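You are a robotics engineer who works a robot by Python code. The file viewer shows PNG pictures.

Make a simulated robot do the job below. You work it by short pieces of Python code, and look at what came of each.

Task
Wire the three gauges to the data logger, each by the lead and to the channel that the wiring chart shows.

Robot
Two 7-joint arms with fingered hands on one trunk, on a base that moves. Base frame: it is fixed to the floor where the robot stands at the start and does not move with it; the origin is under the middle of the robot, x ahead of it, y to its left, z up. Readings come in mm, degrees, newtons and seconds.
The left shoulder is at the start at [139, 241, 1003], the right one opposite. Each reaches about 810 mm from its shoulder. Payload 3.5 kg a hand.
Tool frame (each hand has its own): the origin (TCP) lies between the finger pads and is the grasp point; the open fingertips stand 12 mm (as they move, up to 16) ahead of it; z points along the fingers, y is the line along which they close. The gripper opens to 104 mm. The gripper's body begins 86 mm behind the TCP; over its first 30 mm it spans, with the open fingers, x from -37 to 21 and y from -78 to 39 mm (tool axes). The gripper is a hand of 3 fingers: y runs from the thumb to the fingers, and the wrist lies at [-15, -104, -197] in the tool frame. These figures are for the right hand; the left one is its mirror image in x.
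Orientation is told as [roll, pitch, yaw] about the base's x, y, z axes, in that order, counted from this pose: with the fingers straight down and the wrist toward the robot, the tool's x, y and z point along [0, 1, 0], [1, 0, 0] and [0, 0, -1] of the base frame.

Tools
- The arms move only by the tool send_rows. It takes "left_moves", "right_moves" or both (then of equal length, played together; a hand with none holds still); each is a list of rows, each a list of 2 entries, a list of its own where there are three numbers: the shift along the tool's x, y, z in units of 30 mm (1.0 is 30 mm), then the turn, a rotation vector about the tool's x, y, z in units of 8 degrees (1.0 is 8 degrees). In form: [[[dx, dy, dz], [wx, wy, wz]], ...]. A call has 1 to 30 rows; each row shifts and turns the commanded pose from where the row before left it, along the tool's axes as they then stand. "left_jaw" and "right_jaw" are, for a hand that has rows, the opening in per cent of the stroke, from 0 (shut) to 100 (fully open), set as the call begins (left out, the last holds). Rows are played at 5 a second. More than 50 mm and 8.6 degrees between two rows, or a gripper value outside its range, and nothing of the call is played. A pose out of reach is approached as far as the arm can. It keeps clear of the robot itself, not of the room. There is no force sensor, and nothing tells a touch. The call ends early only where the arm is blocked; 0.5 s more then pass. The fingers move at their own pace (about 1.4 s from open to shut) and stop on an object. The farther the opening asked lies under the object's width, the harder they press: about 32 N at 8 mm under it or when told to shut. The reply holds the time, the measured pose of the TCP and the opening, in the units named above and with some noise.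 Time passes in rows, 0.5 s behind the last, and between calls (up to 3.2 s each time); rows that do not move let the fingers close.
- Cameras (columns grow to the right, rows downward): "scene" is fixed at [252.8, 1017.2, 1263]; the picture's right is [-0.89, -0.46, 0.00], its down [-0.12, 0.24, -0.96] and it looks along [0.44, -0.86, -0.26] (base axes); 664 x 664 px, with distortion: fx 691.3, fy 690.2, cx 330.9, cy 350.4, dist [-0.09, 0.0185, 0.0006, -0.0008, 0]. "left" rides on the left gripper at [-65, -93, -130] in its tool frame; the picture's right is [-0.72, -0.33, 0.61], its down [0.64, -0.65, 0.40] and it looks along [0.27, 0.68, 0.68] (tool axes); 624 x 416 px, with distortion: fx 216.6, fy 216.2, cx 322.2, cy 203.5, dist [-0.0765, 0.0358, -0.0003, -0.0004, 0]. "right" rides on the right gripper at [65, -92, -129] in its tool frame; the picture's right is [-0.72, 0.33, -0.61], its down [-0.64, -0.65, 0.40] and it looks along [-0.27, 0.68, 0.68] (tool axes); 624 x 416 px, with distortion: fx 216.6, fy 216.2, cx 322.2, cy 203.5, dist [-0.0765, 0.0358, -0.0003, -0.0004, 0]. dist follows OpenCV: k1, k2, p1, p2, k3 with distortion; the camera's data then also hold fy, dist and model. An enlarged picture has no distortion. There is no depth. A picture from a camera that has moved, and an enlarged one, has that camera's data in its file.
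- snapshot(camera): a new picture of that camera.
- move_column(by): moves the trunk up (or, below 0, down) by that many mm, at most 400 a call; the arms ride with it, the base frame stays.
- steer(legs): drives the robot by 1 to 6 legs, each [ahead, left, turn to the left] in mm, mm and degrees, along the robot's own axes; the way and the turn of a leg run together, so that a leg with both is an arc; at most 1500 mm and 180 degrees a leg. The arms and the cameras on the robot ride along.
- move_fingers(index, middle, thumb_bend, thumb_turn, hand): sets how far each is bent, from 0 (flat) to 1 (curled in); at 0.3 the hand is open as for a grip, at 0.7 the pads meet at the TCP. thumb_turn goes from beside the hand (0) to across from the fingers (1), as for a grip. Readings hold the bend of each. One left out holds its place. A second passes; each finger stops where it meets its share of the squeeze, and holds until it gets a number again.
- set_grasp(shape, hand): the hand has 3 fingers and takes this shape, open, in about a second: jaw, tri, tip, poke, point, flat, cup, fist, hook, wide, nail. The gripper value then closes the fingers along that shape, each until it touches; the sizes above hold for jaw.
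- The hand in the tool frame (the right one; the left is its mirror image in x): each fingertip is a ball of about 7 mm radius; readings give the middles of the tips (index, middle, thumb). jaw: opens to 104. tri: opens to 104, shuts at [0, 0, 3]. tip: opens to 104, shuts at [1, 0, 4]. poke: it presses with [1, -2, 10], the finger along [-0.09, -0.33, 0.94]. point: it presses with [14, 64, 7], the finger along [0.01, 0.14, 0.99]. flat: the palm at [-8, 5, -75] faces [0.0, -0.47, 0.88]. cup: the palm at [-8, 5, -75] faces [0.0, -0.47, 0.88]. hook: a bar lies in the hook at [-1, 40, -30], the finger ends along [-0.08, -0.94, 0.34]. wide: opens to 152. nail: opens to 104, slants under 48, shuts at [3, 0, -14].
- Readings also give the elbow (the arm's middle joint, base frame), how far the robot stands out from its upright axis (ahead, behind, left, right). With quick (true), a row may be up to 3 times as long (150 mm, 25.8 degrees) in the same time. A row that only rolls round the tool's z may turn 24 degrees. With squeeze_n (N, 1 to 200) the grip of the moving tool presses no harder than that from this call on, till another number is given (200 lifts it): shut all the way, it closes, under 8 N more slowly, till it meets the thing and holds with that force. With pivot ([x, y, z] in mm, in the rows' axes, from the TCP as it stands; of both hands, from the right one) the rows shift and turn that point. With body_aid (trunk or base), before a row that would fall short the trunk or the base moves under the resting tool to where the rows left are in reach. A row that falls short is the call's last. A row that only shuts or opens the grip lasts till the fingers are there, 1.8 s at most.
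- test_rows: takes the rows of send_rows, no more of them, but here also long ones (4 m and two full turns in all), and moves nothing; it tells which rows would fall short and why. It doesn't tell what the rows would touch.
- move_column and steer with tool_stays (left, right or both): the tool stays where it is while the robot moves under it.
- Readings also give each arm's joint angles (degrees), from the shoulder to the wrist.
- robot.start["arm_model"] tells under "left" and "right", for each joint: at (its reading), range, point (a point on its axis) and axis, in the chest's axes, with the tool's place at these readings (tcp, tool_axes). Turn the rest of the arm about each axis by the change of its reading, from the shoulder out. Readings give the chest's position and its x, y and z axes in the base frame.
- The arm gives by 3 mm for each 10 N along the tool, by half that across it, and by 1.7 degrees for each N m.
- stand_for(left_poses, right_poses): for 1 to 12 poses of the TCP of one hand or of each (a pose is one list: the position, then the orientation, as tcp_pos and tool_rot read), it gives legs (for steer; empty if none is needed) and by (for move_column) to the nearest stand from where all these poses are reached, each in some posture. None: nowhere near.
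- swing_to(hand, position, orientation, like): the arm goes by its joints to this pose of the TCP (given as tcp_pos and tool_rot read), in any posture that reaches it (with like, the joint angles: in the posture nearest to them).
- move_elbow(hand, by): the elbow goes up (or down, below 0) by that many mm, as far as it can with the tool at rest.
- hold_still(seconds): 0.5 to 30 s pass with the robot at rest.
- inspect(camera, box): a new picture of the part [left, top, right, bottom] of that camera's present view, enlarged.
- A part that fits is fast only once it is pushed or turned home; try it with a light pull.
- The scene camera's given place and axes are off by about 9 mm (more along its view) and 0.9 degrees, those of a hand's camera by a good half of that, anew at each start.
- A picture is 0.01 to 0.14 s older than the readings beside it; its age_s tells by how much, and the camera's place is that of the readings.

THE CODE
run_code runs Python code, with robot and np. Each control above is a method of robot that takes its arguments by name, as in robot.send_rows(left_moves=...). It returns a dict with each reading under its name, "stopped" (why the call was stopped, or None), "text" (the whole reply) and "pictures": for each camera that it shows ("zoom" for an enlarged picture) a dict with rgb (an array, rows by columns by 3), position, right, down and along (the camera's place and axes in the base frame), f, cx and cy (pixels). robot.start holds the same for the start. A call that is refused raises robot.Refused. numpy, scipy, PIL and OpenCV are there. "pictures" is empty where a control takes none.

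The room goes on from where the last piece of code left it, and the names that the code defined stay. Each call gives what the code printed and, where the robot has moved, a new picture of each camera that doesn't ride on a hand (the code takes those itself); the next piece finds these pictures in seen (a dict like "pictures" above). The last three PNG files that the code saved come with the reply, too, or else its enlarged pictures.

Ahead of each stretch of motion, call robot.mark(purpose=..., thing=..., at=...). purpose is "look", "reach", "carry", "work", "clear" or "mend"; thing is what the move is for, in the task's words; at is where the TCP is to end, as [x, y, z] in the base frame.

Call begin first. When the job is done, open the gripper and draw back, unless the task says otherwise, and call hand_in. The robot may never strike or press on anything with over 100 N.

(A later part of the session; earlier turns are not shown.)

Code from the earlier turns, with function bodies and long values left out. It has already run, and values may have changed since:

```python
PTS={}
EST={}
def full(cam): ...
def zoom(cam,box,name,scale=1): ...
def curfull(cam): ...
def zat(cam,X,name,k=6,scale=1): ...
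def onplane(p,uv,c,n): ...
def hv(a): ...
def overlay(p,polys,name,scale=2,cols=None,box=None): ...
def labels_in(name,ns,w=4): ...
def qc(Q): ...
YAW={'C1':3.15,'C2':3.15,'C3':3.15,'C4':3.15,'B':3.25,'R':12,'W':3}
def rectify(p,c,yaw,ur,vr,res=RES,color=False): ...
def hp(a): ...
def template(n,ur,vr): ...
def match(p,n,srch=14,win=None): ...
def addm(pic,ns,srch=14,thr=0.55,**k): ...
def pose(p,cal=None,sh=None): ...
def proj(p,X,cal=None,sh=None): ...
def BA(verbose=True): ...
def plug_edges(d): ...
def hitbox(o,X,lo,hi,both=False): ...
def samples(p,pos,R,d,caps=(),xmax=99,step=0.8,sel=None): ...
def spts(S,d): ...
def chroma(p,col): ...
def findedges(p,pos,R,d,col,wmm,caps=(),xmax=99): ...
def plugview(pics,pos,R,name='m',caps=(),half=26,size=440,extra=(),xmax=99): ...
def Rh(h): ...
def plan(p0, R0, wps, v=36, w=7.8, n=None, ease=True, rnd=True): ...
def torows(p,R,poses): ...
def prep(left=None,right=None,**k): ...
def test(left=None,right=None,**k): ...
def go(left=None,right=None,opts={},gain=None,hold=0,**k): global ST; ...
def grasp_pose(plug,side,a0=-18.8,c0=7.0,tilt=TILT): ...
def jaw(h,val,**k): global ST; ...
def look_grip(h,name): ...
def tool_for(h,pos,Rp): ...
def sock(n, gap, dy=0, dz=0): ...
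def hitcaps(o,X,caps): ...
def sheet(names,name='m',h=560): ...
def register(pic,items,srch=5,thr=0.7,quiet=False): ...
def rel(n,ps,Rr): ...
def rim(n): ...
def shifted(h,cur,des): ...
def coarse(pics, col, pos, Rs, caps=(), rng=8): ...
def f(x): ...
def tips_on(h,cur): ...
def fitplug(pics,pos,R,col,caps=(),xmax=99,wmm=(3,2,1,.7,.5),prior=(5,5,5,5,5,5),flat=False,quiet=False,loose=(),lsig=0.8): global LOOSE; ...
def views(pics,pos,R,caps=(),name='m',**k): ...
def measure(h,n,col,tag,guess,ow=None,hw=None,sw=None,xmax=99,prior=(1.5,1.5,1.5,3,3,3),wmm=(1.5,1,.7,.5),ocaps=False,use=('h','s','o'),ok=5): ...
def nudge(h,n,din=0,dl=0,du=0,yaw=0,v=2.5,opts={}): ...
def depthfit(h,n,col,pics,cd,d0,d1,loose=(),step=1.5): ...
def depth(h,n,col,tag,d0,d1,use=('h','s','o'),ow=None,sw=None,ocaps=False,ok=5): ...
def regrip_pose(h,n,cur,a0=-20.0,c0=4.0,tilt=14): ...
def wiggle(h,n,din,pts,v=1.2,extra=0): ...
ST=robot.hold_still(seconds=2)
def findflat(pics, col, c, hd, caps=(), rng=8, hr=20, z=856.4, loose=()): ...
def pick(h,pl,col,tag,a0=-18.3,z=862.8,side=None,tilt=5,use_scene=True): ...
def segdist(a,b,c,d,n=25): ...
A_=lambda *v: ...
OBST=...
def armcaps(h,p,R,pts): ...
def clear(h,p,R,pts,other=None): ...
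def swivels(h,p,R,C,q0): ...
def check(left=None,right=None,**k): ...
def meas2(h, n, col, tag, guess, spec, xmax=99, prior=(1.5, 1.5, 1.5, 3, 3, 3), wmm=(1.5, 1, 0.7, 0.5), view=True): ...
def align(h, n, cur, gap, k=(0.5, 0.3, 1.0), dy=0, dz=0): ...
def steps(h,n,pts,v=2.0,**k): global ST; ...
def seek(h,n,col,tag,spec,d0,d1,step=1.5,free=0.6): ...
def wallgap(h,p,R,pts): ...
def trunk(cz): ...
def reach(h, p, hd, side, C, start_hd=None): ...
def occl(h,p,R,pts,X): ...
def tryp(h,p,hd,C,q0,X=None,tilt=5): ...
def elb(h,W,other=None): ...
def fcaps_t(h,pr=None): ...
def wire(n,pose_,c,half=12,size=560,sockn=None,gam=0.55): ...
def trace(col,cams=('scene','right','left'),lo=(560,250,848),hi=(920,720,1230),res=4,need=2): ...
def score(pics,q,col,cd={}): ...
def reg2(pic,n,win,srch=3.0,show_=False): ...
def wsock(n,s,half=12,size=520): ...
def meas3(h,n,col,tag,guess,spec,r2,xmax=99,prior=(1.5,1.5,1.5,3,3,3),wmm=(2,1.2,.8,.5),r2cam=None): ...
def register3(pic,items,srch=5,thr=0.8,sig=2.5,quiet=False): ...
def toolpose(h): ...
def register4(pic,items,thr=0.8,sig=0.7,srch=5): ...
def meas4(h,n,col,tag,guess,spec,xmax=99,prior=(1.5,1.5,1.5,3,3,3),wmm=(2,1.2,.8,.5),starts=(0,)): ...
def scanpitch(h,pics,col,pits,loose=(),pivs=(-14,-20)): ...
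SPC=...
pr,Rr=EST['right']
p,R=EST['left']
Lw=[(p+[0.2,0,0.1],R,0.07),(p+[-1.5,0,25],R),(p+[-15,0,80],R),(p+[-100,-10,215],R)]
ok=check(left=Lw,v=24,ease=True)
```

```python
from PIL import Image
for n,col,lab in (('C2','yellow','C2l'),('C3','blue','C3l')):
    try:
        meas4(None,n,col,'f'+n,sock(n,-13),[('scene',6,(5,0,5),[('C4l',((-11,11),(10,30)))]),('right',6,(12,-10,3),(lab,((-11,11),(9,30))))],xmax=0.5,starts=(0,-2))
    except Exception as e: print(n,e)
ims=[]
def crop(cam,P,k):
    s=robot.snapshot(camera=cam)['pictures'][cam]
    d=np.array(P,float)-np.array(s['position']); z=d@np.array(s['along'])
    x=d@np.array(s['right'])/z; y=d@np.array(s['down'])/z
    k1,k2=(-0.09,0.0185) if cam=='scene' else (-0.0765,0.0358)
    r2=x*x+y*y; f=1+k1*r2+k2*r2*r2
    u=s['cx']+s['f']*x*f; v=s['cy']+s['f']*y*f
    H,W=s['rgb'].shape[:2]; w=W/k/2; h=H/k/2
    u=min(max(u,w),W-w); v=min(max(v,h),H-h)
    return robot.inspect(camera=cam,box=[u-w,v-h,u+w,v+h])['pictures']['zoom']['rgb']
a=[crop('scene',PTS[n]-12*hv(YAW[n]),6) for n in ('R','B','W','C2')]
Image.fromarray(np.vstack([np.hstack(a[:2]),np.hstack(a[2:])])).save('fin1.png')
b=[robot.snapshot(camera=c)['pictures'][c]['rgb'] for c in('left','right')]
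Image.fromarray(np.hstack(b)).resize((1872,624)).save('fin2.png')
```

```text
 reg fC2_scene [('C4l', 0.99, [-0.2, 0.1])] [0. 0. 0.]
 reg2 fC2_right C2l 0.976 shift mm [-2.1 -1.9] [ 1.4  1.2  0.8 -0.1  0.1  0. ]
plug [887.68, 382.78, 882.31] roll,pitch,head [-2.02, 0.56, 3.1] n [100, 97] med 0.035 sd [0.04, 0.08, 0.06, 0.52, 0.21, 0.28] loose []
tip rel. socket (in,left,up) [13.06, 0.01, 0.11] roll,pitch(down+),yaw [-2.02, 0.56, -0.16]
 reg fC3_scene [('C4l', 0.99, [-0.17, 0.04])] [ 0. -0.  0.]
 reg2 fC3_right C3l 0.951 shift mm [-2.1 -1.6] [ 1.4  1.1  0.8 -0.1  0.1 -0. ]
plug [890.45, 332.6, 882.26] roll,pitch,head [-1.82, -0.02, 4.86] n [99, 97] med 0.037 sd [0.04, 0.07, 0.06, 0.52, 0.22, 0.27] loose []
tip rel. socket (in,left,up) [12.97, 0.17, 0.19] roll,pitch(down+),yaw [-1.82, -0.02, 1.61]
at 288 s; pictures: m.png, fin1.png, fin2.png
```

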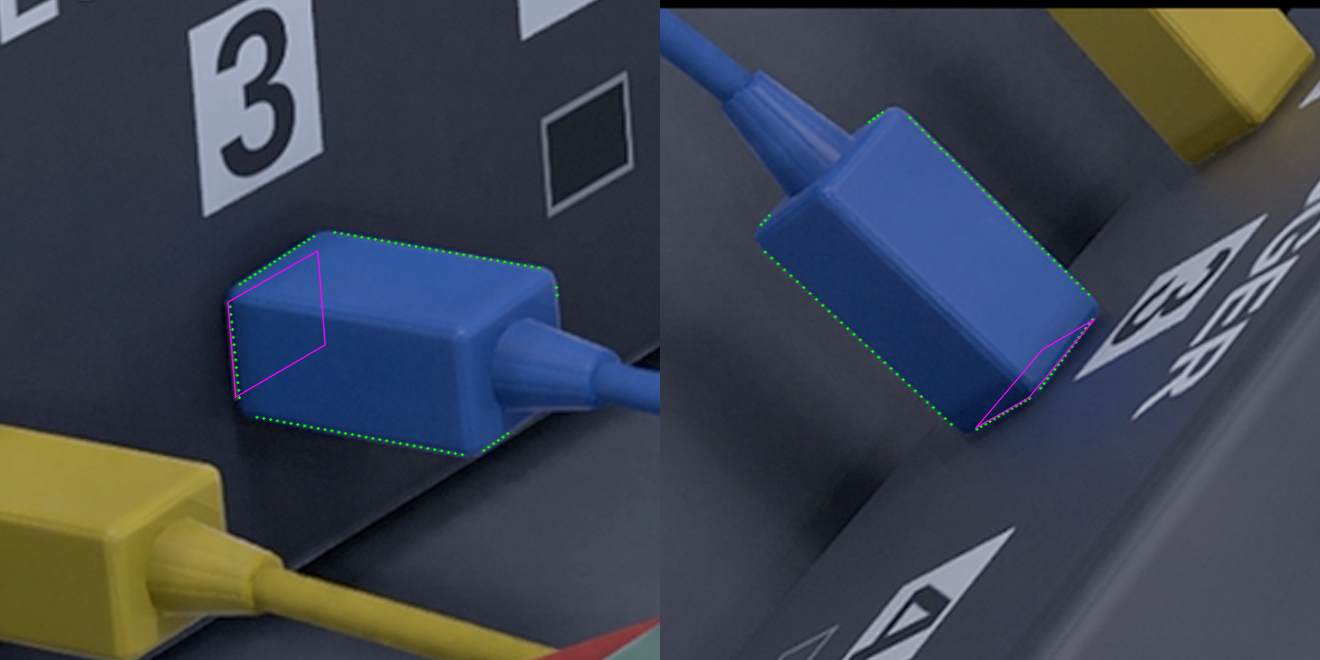

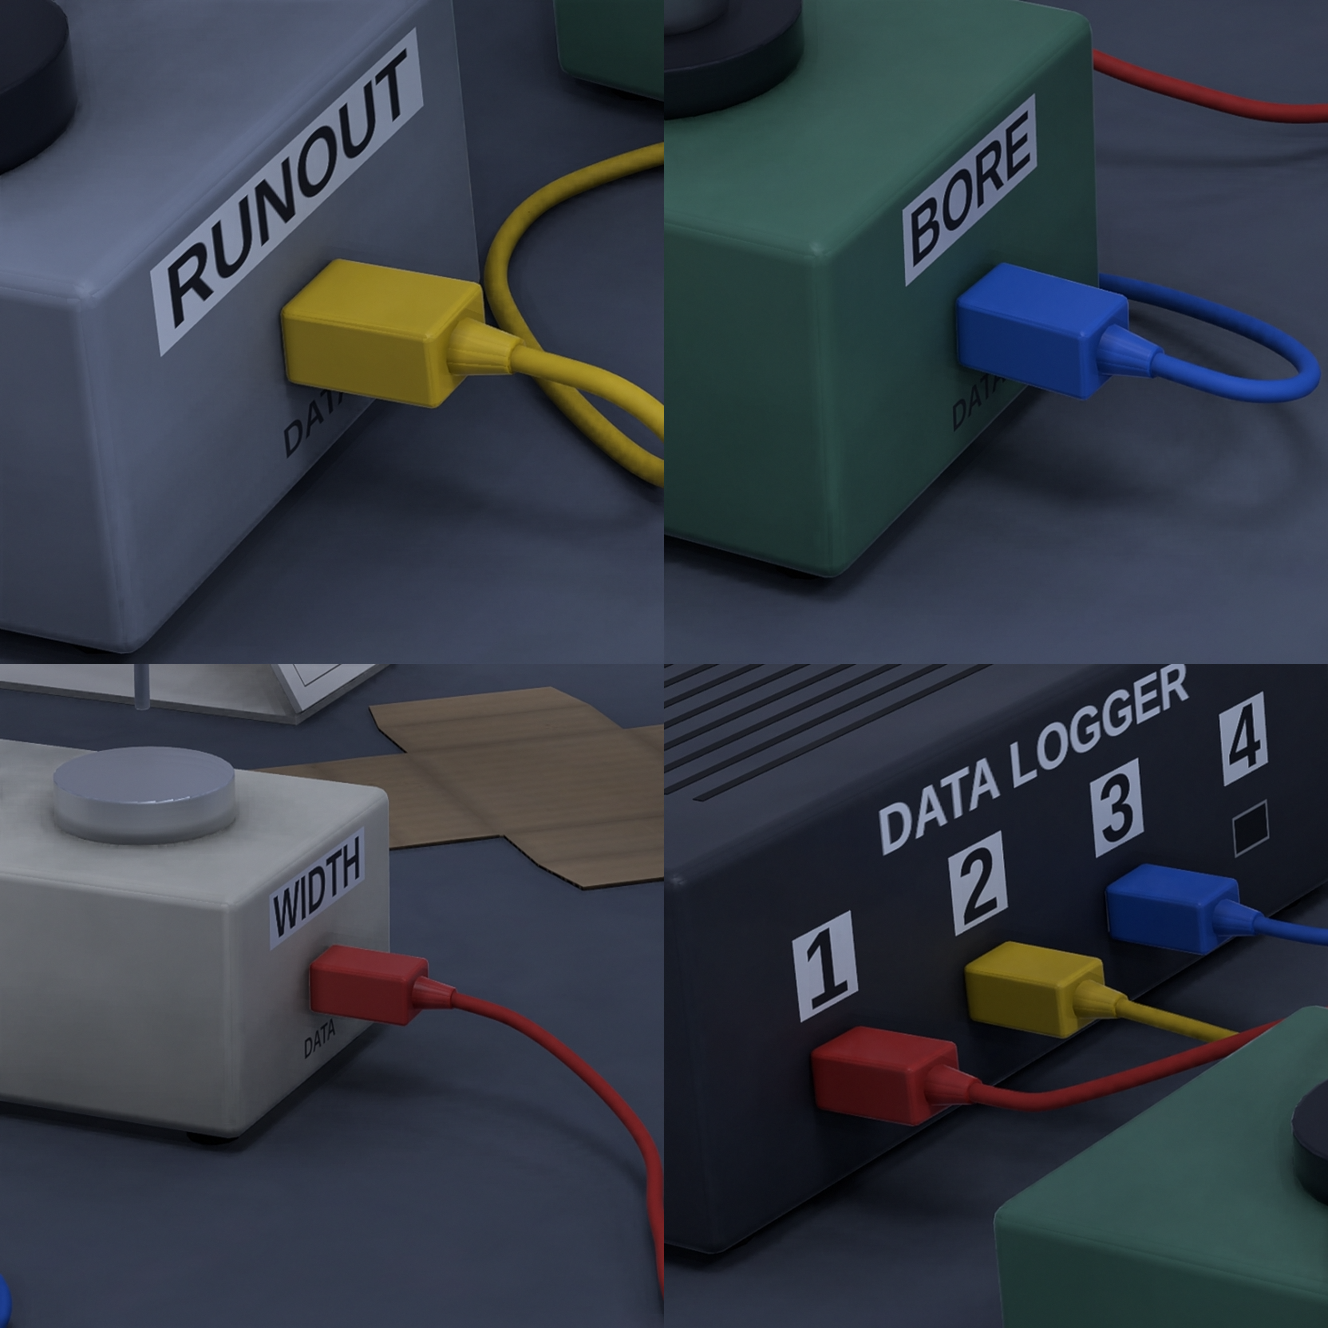

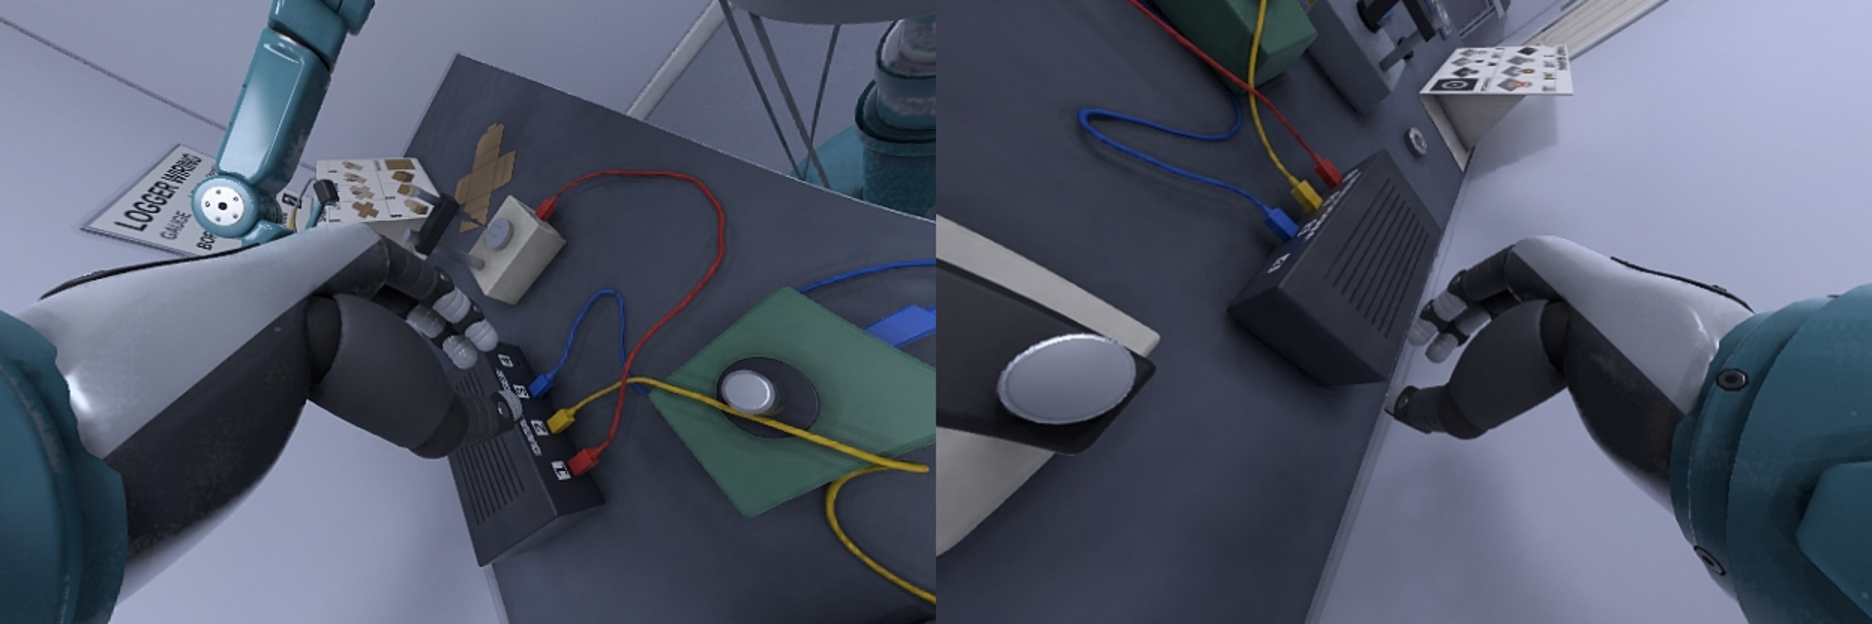

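```python
print(list(PTS.keys())); print(list(OBST.keys()))
for n,col in (('B','blue'),('R','yellow'),('W','red')):
    lab=[k for k in PTS if k.startswith(n) and k!=n]
    print(n,lab)
    try:
        meas4(None,n,col,'f'+n,sock(n,-13),[('scene',6,(0,0,5),[])],xmax=0.5,prior=(1.5,.3,.3,3,3,3),starts=(0,-2))
    except Exception as e: print(n,e)
p,R=EST['left']; pr,Rr=EST['right']
Rw=[(pr+[-25,0,75],Rr),(np.array([810,160,1200.]),Rr)]
Lw=[(p+[-25,0,35],R)]
check(left=Lw,right=Rw,v=24,ease=True)
```

```text
['C2', 'C3', 'C4', 'W', 'b1', 'b2', 'bLb', 'bLt', 'bRb', 'bRt', 'c1', 'c10', 'c11', 'c2', 'c3', 'c4', 'c5', 'c6', 'c7', 'c8', 'c9', 'h1', 'h2', 'h3', 'h4', 'h5', 'h6', 'h7', 'h8', 'L1_0', 'L1_1', 'L1_2', 'L1_3', 'L2_0', 'L2_1', 'L2_2', 'L2_3', 'L3_0', 'L3_1', 'L3_2', 'L3_3', 'L4_0', 'L4_1', 'L4_2', 'L4_3', 'LB_0', 'LB_1', 'LB_2', 'LB_3', 'LR_0', 'LR_1', 'LR_2', 'LR_3', 'LW_0', 'LW_1', 'LW_2', 'LW_3', 'C1', 'B', 'R', 'bL0', 'bR0', 'Wl', 'Rl', 'Bl', 'C1l', 'C2l', 'C3l', 'C4l']
['Wspindle', 'Wpost', 'Wframe', 'Bpost', 'Rpost', 'Rframe', 'Rchuck', 'board1', 'board2', 'board3', 'board4', 'board5']
B ['Bl']
 reg fB_scene [] [0. 0. 0.]
plug [628.06, 464.36, 881.92] roll,pitch,head [-0.06, -0.23, -0.15] n [99] med 0.021 sd [0.2, 0.25, 0.18, 0.65, 0.47, 0.69] loose []
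tip rel. socket (in,left,up) [12.79, -0.74, -0.06] roll,pitch(down+),yaw [-0.06, -0.23, -3.44]
R ['Rl']
 reg fR_scene [] [0. 0. 0.]
plug [706.94, 627.75, 882.04] roll,pitch,head [0.34, 0.01, 12.0] n [99] med 0.015 sd [0.21, 0.24, 0.19, 0.75, 0.49, 0.63] loose []
tip rel. socket (in,left,up) [13.29, 0.05, 0.04] roll,pitch(down+),yaw [0.34, 0.01, 0.04]
W ['Wl']
 reg fW_scene [] [0. 0. 0.]
plug [745.33, 122.68, 882.07] roll,pitch,head [-2.04, -0.46, 4.1] n [100] med 0.015 sd [0.16, 0.27, 0.14, 0.46, 0.38, 0.8] loose []
tip rel. socket (in,left,up) [12.69, -0.03, 0.16] roll,pitch(down+),yaw [-2.04, -0.46, -0.03]
{'left': (136, 'thumb', 'Bpost', 0), 'right': (81, 'cam', 'Wspindle', 0), 'both': (175, 'fing', 'fing', 7)}
left err 0.0 marg 28 elbz 1241 j4min 113 [107.  66. -77. 116. 114. -70. -37.] elbow [ 527.6  724.2 1240.8]
right err 0.0 marg 24 elbz 1221 j4min 34 [110.  30. -74.  89. 106. -73. -30.] elbow [ 615.3 -150.3 1280.9]
rows 12 every row is in reach
left
at 288 s; pictures: scene, m.png
```

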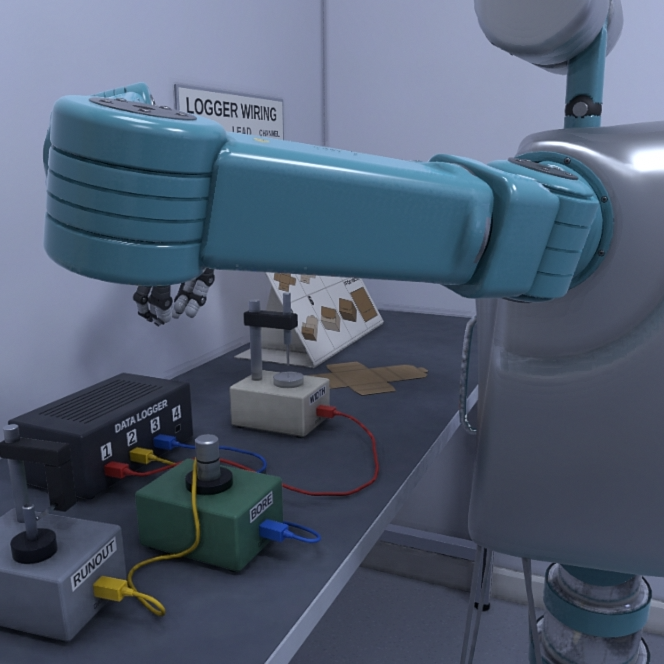

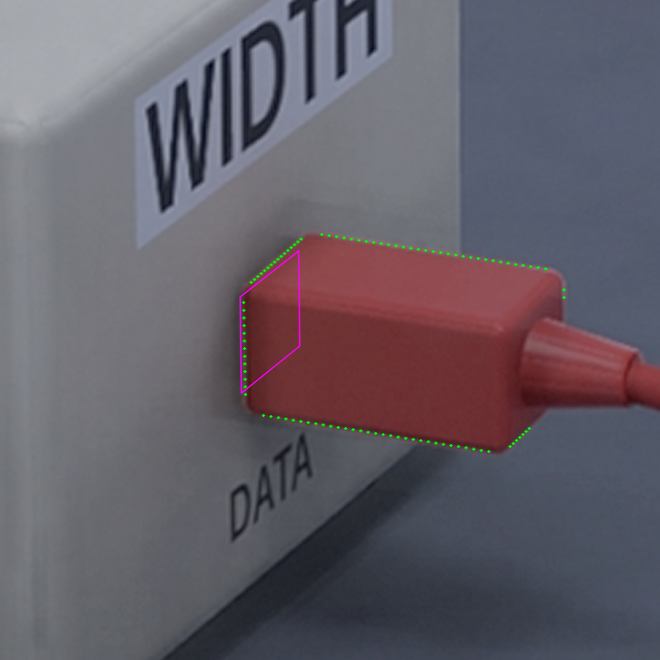

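```python
robot.mark(purpose='clear',thing='data logger and gauges',at=[810,160,1200])
go(left=Lw,right=Rw,v=24,ease=True,opts=dict(left_jaw=80,right_jaw=80))
a=[crop('scene',PTS[n]-12*hv(YAW[n]),6) for n in ('R','B','W','C2')]
Image.fromarray(np.vstack([np.hstack(a[:2]),np.hstack(a[2:])])).resize((1000,1000)).save('fin1.png')
```

```text
left meas-cmd [-0.4 -1.7  0.3] [ 0.1 -0.   0.2]
right meas-cmd [-1.7 -2.8  1.3] [ 0.  -0.1  0.1]
t 290.5 stopped None base [300.4, 227.9, -2.4] chest [343.2, 226.3, 1215.8] out [534.0, 240.0, 571.0, 439.0]
left [737.2, 420.7, 1135.5] [12.9, 0.1, -87.0] w 81.1 q [115.7, 66.6, -88.7, 116.4, 116.5, -65.9, -38.5] elb [521.8, 724.9, 1262.1] tips [[-6.0, 49.9, 3.8], [10.4, 47.6, 4.7], [0.6, -49.5, 2.8]]
right [808.3, 157.2, 1201.3] [-16.0, 0.0, 86.0] w 81.7 q [119.8, 31.7, -88.4, 89.7, 115.2, -63.9, -33.5] elb [597.8, -161.8, 1318.6] tips [[6.1, 49.0, 3.8], [-10.4, 47.7, 3.6], [0.1, -50.0, 3.7]]
["left joints allow a turn about the tool's z of: [160.0, -200.0]", "right joints allow a turn about the tool's z of: [220.0, -80.0]"]
at 290 s; pictures: scene, fin1.png
```

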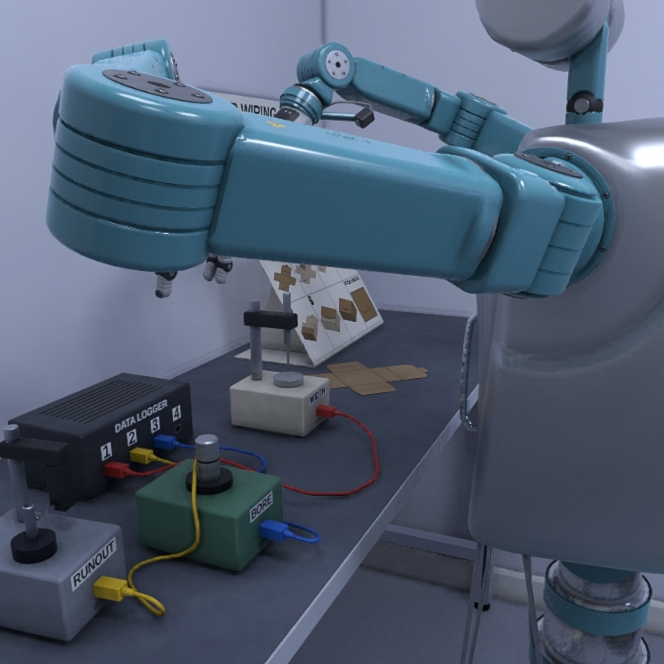

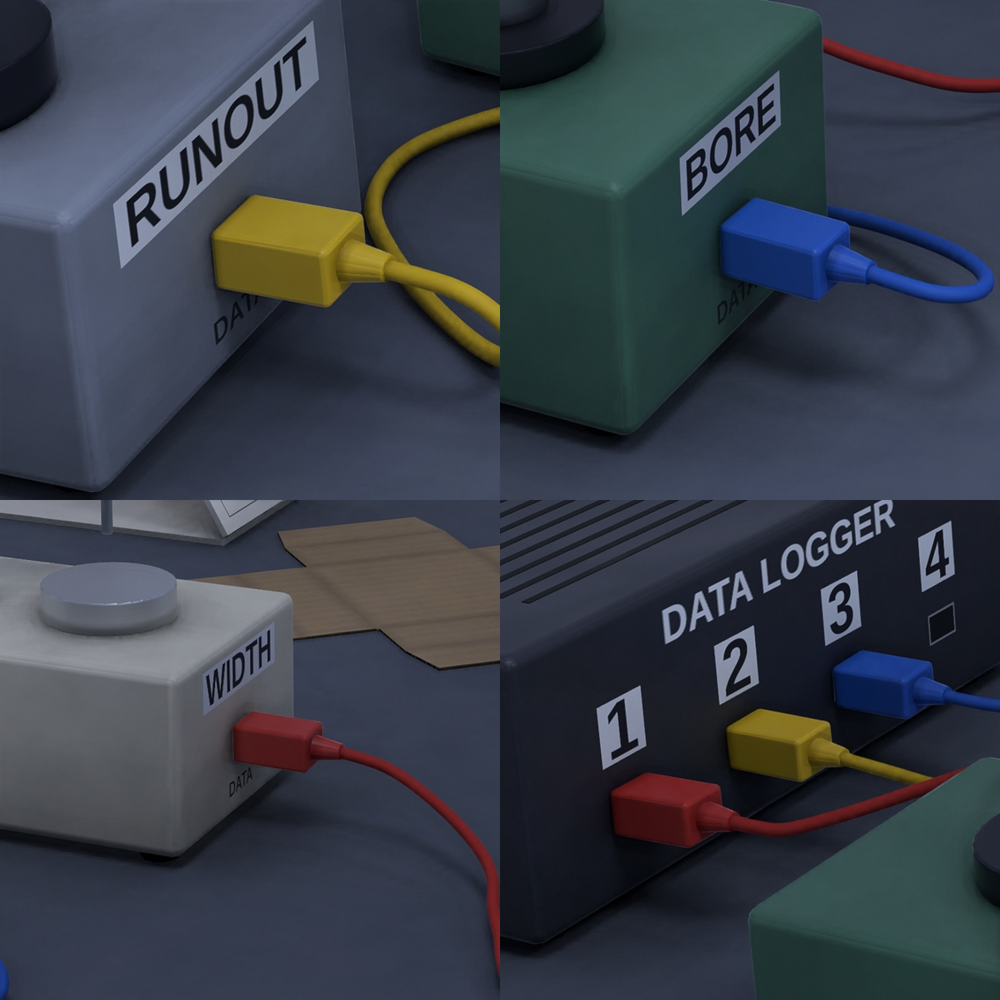

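Request:
hand_in()

```text
Handed in.
```

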